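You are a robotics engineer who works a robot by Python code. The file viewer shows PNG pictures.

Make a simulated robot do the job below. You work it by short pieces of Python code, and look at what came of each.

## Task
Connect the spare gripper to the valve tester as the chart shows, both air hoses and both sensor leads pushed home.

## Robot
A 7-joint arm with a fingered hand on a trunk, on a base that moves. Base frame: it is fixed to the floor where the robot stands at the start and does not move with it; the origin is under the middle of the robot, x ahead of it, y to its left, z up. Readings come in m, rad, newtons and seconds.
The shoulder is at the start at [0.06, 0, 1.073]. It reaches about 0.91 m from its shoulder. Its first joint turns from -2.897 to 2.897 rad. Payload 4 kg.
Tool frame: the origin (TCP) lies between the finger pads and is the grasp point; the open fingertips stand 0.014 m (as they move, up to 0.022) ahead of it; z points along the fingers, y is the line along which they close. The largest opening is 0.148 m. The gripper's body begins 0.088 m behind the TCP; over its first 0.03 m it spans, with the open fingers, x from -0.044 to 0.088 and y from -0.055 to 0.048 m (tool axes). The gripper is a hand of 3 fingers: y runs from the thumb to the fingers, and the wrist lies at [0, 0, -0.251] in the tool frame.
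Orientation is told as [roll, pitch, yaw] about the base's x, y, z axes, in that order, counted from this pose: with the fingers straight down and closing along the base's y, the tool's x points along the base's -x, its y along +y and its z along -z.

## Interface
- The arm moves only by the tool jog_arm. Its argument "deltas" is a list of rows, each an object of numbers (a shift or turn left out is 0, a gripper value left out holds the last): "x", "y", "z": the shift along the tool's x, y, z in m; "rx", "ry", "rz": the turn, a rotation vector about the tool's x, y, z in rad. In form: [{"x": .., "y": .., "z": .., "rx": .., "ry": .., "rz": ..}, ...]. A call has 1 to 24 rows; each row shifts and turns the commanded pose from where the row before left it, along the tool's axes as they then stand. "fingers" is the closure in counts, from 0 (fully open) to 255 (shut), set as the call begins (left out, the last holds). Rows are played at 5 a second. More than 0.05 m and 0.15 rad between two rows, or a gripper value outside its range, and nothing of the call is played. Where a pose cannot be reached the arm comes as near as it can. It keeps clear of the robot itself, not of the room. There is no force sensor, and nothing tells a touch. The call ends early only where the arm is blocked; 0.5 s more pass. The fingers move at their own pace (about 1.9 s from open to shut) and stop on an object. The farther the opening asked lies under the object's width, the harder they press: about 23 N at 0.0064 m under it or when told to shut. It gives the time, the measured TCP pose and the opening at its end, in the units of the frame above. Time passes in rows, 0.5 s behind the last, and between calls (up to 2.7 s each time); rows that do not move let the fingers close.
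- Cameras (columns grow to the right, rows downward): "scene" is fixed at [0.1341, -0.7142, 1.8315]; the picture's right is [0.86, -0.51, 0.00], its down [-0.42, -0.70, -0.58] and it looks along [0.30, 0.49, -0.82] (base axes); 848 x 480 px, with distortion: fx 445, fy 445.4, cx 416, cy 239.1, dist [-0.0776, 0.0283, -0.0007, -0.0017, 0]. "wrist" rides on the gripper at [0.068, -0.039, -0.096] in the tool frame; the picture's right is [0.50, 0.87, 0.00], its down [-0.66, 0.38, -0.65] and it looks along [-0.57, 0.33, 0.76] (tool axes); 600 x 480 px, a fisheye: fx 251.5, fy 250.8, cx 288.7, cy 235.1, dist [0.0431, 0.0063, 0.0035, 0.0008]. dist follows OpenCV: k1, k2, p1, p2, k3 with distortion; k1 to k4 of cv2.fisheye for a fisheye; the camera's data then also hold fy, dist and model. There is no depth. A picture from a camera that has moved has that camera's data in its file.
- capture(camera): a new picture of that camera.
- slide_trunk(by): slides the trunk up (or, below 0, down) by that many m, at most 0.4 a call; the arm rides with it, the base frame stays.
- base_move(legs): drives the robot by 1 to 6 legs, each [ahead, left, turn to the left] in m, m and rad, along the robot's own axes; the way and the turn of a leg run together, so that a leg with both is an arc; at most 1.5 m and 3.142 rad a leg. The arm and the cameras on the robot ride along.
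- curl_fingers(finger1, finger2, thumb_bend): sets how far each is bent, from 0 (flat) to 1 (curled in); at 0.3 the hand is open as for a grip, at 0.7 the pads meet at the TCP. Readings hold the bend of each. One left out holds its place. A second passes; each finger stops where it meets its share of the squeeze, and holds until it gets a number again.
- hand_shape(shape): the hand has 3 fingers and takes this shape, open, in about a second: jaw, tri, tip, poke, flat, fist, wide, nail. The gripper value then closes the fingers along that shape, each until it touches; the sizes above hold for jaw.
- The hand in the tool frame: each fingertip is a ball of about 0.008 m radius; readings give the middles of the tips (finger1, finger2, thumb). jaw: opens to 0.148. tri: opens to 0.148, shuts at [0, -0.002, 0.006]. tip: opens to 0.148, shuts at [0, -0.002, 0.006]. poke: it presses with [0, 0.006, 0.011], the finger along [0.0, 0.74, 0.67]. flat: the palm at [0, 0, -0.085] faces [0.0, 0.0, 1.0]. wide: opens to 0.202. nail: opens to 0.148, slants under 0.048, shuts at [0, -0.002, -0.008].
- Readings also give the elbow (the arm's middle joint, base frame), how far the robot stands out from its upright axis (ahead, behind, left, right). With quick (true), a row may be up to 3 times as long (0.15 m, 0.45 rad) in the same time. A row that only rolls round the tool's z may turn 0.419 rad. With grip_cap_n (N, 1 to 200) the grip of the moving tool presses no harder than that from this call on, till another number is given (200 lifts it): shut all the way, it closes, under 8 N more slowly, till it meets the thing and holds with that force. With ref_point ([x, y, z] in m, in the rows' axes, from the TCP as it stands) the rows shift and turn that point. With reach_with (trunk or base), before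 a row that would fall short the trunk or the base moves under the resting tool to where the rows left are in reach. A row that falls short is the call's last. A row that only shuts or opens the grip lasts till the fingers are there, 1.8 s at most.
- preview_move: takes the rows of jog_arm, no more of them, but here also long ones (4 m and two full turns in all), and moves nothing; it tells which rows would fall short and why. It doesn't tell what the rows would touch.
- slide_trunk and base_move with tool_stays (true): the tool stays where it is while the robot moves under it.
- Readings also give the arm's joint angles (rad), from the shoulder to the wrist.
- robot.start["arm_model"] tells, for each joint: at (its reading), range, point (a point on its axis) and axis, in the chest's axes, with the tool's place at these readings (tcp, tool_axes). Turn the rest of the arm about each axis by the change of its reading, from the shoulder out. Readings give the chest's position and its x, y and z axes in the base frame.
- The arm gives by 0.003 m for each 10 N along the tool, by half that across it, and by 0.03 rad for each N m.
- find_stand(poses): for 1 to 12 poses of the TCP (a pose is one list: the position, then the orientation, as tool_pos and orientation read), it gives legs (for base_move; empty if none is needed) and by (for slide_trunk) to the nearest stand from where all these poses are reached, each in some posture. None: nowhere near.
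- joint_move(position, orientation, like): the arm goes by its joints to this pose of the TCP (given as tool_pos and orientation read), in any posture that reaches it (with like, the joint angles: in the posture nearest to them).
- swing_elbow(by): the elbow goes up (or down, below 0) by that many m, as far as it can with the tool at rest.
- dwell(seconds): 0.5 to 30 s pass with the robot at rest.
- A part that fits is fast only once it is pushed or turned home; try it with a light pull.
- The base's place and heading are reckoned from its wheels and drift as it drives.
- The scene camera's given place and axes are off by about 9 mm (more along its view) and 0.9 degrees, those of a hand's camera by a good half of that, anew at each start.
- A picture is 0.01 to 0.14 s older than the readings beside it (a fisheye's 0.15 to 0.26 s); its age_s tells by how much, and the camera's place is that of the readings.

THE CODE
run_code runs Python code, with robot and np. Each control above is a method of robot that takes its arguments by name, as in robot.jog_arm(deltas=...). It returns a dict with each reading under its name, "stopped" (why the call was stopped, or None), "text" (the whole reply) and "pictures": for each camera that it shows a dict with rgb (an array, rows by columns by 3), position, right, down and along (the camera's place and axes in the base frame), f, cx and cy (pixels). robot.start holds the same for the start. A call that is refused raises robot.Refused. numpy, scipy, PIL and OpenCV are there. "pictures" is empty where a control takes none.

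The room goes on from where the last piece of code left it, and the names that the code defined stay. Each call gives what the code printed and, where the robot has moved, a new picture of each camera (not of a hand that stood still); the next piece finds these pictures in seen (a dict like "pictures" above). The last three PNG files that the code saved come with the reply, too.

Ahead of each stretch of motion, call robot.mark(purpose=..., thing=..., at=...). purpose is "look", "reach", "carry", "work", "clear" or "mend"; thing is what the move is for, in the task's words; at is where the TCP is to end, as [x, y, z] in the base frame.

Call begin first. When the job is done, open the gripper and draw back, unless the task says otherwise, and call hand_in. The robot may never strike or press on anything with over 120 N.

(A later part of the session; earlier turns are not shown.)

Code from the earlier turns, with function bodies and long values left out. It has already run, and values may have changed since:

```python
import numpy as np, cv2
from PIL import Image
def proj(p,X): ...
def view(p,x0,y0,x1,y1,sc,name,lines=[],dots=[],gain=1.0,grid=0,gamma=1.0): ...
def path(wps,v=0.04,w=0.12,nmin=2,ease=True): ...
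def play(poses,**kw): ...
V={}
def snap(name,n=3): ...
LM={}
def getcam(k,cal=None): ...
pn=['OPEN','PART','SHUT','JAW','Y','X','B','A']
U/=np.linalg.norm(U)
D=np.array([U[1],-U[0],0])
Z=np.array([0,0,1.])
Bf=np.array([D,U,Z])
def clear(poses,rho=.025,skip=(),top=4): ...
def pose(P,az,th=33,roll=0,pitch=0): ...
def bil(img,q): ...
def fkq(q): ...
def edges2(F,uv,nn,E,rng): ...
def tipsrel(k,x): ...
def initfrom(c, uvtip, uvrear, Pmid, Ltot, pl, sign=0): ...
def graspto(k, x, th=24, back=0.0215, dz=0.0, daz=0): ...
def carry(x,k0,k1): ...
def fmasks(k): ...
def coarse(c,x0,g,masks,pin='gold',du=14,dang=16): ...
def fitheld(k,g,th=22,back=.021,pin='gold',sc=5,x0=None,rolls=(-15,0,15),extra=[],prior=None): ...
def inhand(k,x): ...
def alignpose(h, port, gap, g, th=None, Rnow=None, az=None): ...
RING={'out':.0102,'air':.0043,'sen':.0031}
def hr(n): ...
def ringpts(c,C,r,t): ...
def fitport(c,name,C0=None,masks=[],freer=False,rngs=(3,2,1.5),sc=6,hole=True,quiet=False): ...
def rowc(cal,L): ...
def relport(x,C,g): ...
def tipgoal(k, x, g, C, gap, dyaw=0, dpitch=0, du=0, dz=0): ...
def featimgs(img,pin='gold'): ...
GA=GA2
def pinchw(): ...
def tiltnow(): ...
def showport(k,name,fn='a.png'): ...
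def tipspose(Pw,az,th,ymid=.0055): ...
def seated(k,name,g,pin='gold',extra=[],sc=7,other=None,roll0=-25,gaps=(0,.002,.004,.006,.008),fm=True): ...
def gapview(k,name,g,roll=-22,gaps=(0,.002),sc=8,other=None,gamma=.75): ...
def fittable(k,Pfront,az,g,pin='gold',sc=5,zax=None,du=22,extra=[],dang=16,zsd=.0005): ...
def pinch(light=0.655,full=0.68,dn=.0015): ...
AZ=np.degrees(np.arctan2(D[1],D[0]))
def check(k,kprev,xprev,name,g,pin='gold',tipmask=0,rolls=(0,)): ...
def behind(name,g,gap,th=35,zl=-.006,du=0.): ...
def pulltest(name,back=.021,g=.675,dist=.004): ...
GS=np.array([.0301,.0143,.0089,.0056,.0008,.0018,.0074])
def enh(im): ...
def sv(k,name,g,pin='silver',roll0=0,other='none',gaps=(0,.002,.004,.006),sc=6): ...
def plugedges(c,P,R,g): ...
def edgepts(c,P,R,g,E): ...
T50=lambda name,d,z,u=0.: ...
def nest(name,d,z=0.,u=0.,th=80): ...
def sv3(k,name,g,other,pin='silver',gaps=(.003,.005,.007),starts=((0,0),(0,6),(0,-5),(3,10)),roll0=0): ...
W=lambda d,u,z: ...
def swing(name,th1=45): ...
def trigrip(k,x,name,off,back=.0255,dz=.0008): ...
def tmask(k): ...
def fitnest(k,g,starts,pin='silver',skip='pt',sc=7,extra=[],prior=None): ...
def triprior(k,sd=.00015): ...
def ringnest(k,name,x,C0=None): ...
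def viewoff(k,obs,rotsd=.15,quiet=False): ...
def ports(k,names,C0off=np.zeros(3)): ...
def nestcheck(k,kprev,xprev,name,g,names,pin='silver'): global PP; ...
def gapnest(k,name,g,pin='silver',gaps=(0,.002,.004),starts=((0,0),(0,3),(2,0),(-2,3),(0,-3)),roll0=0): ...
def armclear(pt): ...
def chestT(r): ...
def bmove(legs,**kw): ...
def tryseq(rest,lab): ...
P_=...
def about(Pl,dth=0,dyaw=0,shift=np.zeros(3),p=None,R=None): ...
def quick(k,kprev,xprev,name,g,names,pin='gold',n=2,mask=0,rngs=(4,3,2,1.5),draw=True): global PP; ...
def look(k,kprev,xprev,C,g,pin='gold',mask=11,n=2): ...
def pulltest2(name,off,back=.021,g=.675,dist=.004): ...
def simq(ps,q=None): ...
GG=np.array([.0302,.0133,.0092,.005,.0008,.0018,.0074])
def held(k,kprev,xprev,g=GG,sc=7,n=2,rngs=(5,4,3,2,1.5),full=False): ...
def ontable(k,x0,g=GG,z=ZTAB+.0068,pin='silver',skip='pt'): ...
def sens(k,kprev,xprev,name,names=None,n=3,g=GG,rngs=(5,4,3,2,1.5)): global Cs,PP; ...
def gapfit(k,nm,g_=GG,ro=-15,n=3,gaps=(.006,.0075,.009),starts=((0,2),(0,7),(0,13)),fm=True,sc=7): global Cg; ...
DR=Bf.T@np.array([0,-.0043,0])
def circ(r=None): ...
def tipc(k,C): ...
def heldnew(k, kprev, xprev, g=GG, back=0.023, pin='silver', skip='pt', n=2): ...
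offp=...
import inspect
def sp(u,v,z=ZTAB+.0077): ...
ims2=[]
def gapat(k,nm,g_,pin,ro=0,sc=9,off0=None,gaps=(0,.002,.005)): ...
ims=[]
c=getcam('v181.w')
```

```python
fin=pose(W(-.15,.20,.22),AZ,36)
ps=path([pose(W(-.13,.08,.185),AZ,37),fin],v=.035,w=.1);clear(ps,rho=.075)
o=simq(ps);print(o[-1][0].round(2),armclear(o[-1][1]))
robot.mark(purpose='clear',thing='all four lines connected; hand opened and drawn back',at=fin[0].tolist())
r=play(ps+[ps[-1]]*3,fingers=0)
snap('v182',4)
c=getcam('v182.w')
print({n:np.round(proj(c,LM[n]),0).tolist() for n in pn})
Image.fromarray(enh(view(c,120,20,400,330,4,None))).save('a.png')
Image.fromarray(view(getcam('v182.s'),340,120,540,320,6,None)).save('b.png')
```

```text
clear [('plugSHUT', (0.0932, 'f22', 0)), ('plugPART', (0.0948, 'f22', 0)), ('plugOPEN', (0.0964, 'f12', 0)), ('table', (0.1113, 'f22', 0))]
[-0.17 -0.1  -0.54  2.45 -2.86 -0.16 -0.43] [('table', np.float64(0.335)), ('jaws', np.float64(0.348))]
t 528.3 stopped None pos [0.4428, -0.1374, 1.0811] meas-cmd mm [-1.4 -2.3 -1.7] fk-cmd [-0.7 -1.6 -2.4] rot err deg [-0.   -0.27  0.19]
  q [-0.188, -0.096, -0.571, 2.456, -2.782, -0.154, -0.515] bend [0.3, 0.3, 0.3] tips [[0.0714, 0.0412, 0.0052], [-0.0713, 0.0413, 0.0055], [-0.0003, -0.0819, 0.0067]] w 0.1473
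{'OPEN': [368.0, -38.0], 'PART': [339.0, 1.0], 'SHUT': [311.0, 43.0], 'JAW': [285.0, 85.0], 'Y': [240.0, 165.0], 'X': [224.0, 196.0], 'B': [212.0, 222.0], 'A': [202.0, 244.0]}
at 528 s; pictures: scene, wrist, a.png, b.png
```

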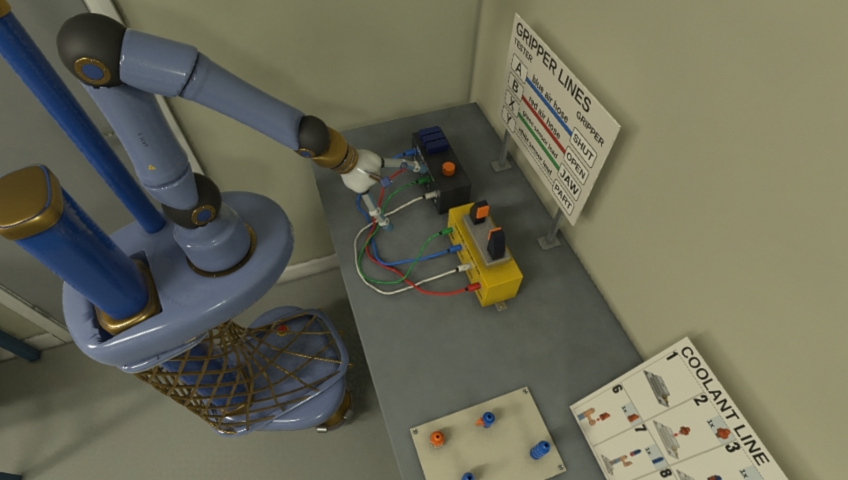

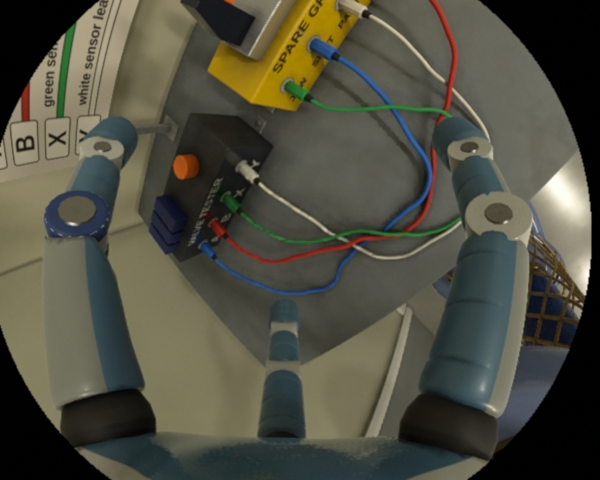

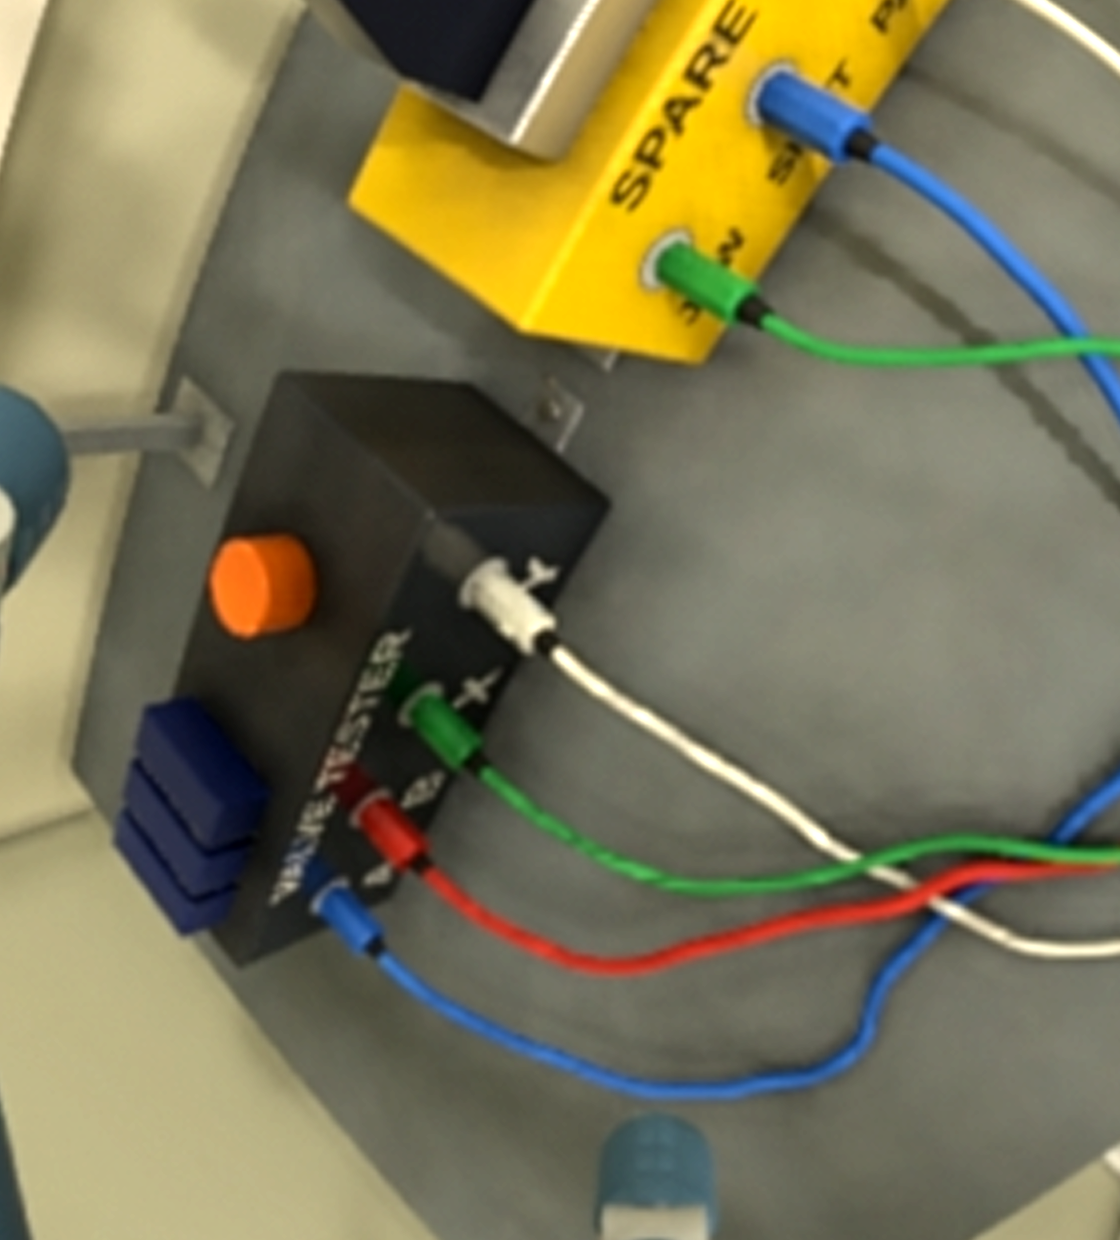

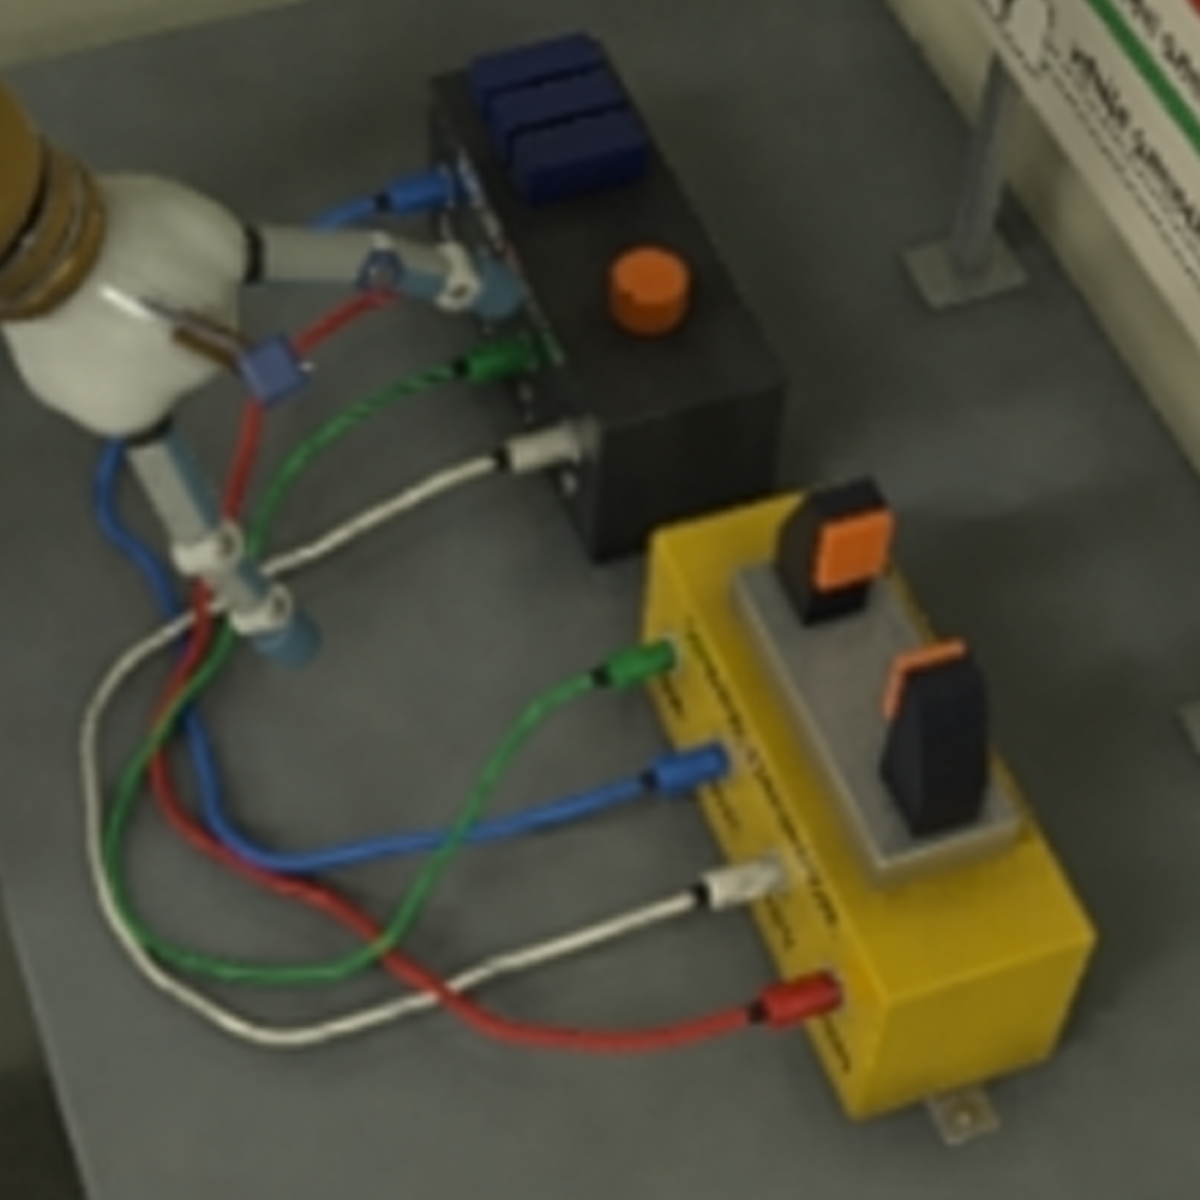

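```python
c=getcam('v182.w');ims=[]
for nm in('A','B','X','Y','JAW'):
    u,v=np.round(proj(c,LM[nm]-.012*D));ims.append(enh(view(c,u-18,v-18,u+18,v+18,10,None)))
Image.fromarray(np.hstack(ims)).save('a.png')
Image.fromarray(view(getcam('v182.s'),490,5,630,230,5,None)).save('b.png')
for nm,g_,pin_ in(('A',GA,'gold'),('B',GA,'gold'),('X',GG,'silver'),('Y',GS,'silver'),('JAW',GG,'silver'),('SHUT',GA,'gold')):
    try: gapat('v182',nm,g_,pin_,0)
    except Exception as e: print(nm,e)
```

```text
A ring off [ 0.3 -0.4 -0.9] numpy/_core/fromnumeric.py:3860: RuntimeWarning: Mean of empty slice.
  return _methods._mean(a, axis=axis, dtype=dtype,
numpy/_core/_methods.py:144: RuntimeWarning: invalid value encountered in scalar divide
  ret = ret.dtype.type(ret / rcount)
gap 0.0 mm yaw 0.0 pitch 0.0 roll 0 off 0.0 0.0 score nan
v182 tips in plug frame mm [[-177.0, -347.0, 145.3], [-177.2, -204.3, 145.2]]
B ring off [-0.1 -0.3 -0.9] gap 2.7 mm yaw 1.4 pitch -0.5 roll -6 off 0.0 0.0 score 10.4
v182 tips in plug frame mm [[-182.2, -284.7, 143.7], [-178.9, -142.0, 143.7]]
X ring off [-0.3 -0.1 -0.9] gap 2.8 mm yaw 3.1 pitch -3.5 roll 10 off -0.0 -0.0 score 7.9
v182 tips in plug frame mm [[-194.5, -221.1, 133.2], [-187.0, -78.6, 133.6]]
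Y ring off [-0.7 -0.1 -1.1] gap 7.3 mm yaw 6.7 pitch -10.6 roll 6 off -0.0 -0.0 score 8.2
v182 tips in plug frame mm [[-211.2, -150.9, 106.7], [-195.0, -9.2, 109.6]]
JAW ring off [-1.  -0.5 -1.3] gap 2.0 mm yaw 3.1 pitch -1.1 roll -41 off -0.1 -0.0 score 7.7
v182 tips in plug frame mm [[-179.0, -37.0, 142.1], [-171.4, 105.5, 142.2]]
SHUT ring off [-1.4 -0.5 -1.4] gap 0.8 mm yaw 1.9 pitch 1.3 roll 21 off -0.1 0.0 score 5.8
v182 tips in plug frame mm [[-170.8, 17.0, 149.9], [-166.4, 159.6, 149.8]]
at 528 s; pictures: a.png, b.png
```

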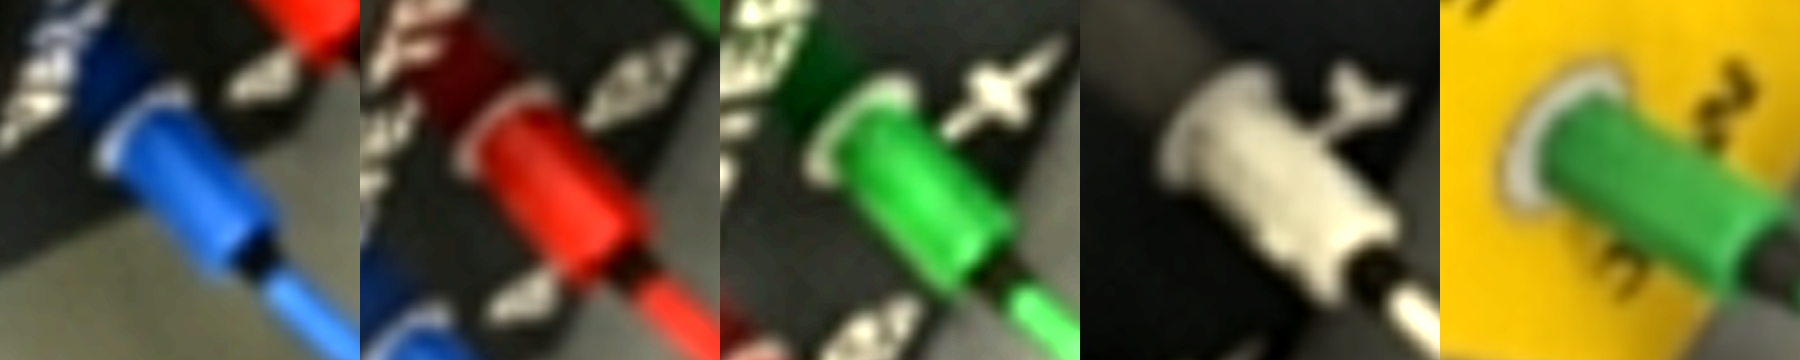

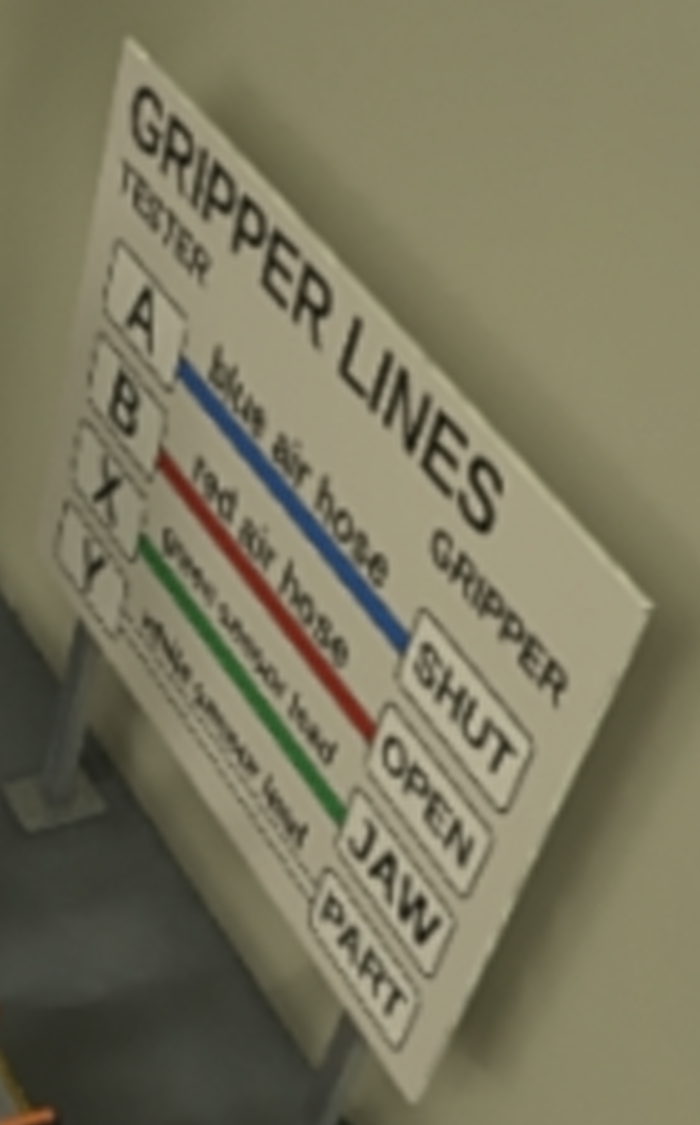

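```python
keys=[k for k in V if 's' in V[k]]
seenid={};L=[]
for k in keys:
    i=id(V[k]['s'])
    if i in seenid: continue
    seenid[i]=k;L.append(k)
print([(k,V[k]['r'].get('t')) for k in L])
cs=getcam('v182.s')
print({n:np.round(proj(cs,LM[n]-DR-.02*D),1).tolist() for n in pn})
```

```text
[('v0', 0.0), ('v1', 2.5), ('v2', 5.8), ('v2b', 7.1), ('v3', 11.8), ('v3b', 12.6), ('v3c', 16.9), ('v4', 19.7), ('v5', 22.8), ('v6', 24.3), ('v7', 25.6), ('v8', 29.4), ('v9', 32.2), ('v10', 38.9), ('v11', 41.5), ('v12', 42.9), ('v13', 44.2), ('v14', 46.2), ('v15', 49.5), ('v16', 51.3), ('v17', 52.6), ('v18', 54.2), ('v19', 55.7), ('v20', 59.6), ('v21', 61.2), ('v22', 63.0), ('v23', 64.1), ('v24', 65.9), ('v25', 68.0), ('v26', 69.8), ('v27', 73.3), ('v28', 75.3), ('v29', 77.9), ('v30', 80.1), ('v31', 81.4), ('v32', 85.4), ('v33', 91.5), ('v34', 93.2), ('v35', 97.6), ('v36', 100.9), ('v37', 102.4), ('v38', 104.2), ('v39', 105.8), ('v40', 108.6), ('v41', 113.0), ('v42', 113.0), ('v43', 114.3), ('v44', 116.0), ('v45', 120.8), ('v46', 126.5), ('v47', 128.3), ('v48', 134.1), ('v48b', 134.1), ('v49', 137.7), ('v50', 139.6), ('v51', 141.5), ('v51b', 141.5), ('v52', 143.3), ('v53', 144.3), ('v54', 145.3), ('v55', 147.4), ('v56', 150.6), ('v57', 153.1), ('v58', 155.0), ('v59', 160.6), ('v60', 164.7), ('v61', 167.9), ('v62', 173.1), ('v63', 176.4), ('v64', 180.0), ('v65', 181.8), ('v66', 185.3), ('v67', 187.7), ('v68', 189.2), ('v69', 190.1), ('v70', 191.6), ('v71', 195.8), ('v72', 199.6), ('v73', 201.1), ('v74', 206.6), ('v75', 210.2), ('v76', 213.4), ('v77', 217.9), ('v78', 219.9), ('v79', 222.0), ('v80', 229.1), ('v81', 233.9), ('v82', 236.1), ('v83', 240.6), ('v84', 242.7), ('v85', 244.9), ('v86', 246.8), ('v87', 249.9), ('v88', 250.8), ('v89', 252.3), ('v90', 255.4), ('v91', 260.4), ('v92',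 262.7), ('v93', 265.5), ('v94', 266.9), ('v95', 271.2), ('v96', 274.9), ('v97', 274.9), ('v98', 278.2), ('v99', 294.3), ('v100', 299.2), ('v101', 300.8), ('v102', 301.8), ('v103', 310.0), ('v104', 312.9), ('v105', 312.9), ('v110', 325.7), ('v111', 328.7), ('v112', 333.7), ('v113', 334.6), ('v114', 341.8), ('v115', 342.9), ('v116', 344.8), ('v117', 349.6), ('v121', 355.8), ('v122', 358.0), ('v125', 379.0), ('v126', 384.2), ('v135', 411.8), ('v146', 435.2), ('v147', 438.4), ('v148', 442.9), ('v149', 445.7), ('v150', 451.6), ('v151', 454.9), ('v156', 461.7), ('v163s', 479.9), ('v164', 483.1), ('v165', 488.2), ('v166', 490.6), ('v167', 492.6), ('v168', 494.6), ('v169', 498.3), ('v170', 499.9), ('v177', 513.1), ('v178', 516.4), ('v179', 517.6), ('v180', 522.0), ('v181', 525.8), ('v182', 528.3)]
{'OPEN': [471.2, 287.4], 'PART': [462.0, 267.4], 'SHUT': [453.2, 248.5], 'JAW': [444.8, 230.7], 'Y': [428.2, 195.1], 'X': [421.1, 180.1], 'B': [414.3, 165.8], 'A': [407.9, 152.2]}
at 528 s; pictures: none, as the robot has not moved
```

```python
import matplotlib
def bootpos(k,nm):
    im=V[k]['s']['rgb'].astype(np.float32);f=im.max(2)
    s=np.arange(.015,.056,.0005);pr=np.zeros(len(s))
    for du_ in(-.0015,0,.0015):
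        uv=np.array([proj(cs,LM[nm]-DR-s_*D+du_*U-.0005*Z) for s_ in s]);pr+=bil(f.copy(),uv)/3
    return s,pr
ks=[k for k in L if V[k]['r'].get('t',0)>=100]
panels=[]
for nm in('A','B','X','Y','PART','SHUT','JAW','OPEN'):
    M=np.array([bootpos(k,nm)[1] for k in ks]);M=np.clip(M/np.percentile(M,98)*255,0,255).astype(np.uint8)
    P_=cv2.resize(M,(M.shape[1]*2,M.shape[0]*10),interpolation=cv2.INTER_NEAREST);P_=cv2.cvtColor(P_,cv2.COLOR_GRAY2RGB);cv2.putText(P_,nm,(3,16),0,.55,(255,255,0),1);panels+= [P_,np.full((P_.shape[0],4,3),(0,90,255),np.uint8)]
lab=np.zeros((P_.shape[0],110,3),np.uint8)
for i,k in enumerate(ks): cv2.putText(lab,f"{k} {V[k]['r']['t']:.0f}",(2,i*10+9),0,.33,(255,255,255),1)
Image.fromarray(np.hstack([lab]+panels)).save('a.png')
```

```text
Traceback (most recent call last):
  File "code290", line 1, in <module>
    import matplotlib
ModuleNotFoundError: No module named 'matplotlib'
at 528 s; pictures: none, as the robot has not moved
```

```python
def bootpos(k,nm):
    f=V[k]['s']['rgb'].astype(np.float32).max(2).copy()
    s=np.arange(.015,.056,.0005);pr=np.zeros(len(s))
    for du_ in(-.0015,0,.0015):
        uv=np.array([proj(cs,LM[nm]-DR-s_*D+du_*U-.0005*Z) for s_ in s]);pr+=bil(f,uv)/3
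    return s,pr
ks=[k for k in L if V[k]['r'].get('t',0)>=100]
panels=[]
for nm in('A','B','X','Y','PART','SHUT','JAW','OPEN'):
    M=np.array([bootpos(k,nm)[1] for k in ks]);M=np.clip(M/np.percentile(M,98)*255,0,255).astype(np.uint8)
    P_=cv2.resize(M,(M.shape[1]*2,M.shape[0]*10),interpolation=cv2.INTER_NEAREST);P_=cv2.cvtColor(P_,cv2.COLOR_GRAY2RGB);cv2.putText(P_,nm,(3,16),0,.55,(255,255,0),1);panels+= [P_,np.full((P_.shape[0],4,3),(0,90,255),np.uint8)]
lab=np.zeros((P_.shape[0],110,3),np.uint8)
for i,k in enumerate(ks): cv2.putText(lab,f"{k} {V[k]['r']['t']:.0f}",(2,i*10+9),0,.33,(255,255,255),1)
Image.fromarray(np.hstack([lab]+panels)).save('a.png')
```

```text
at 528 s; pictures: a.png
```

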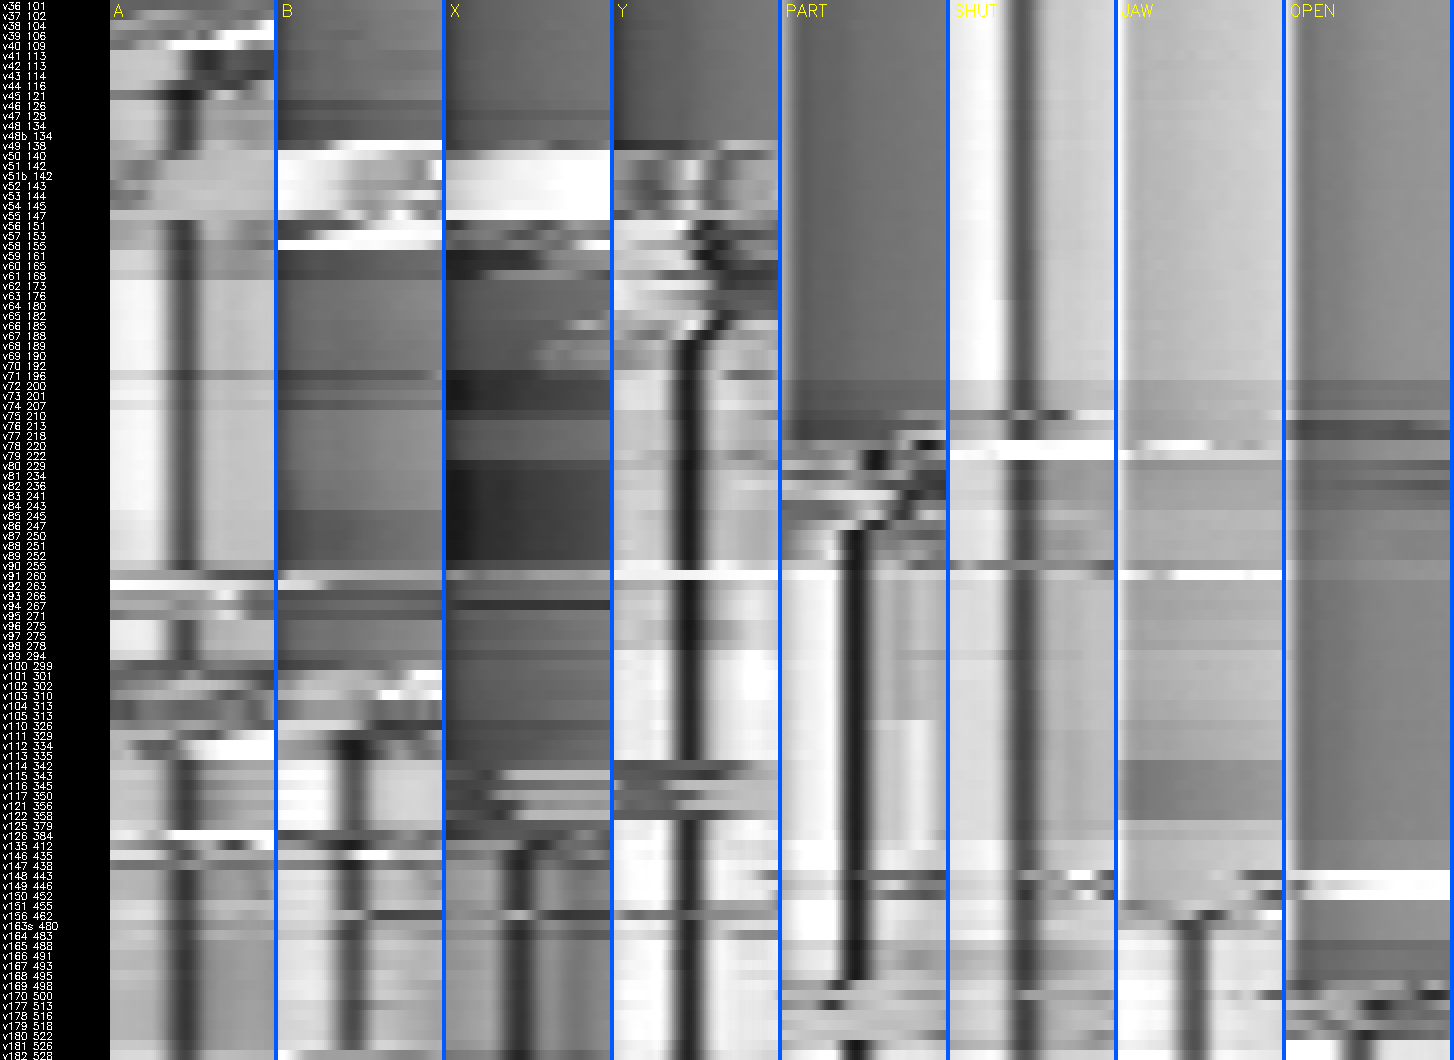

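Request:
hand_in()

```text
Handed in.
```

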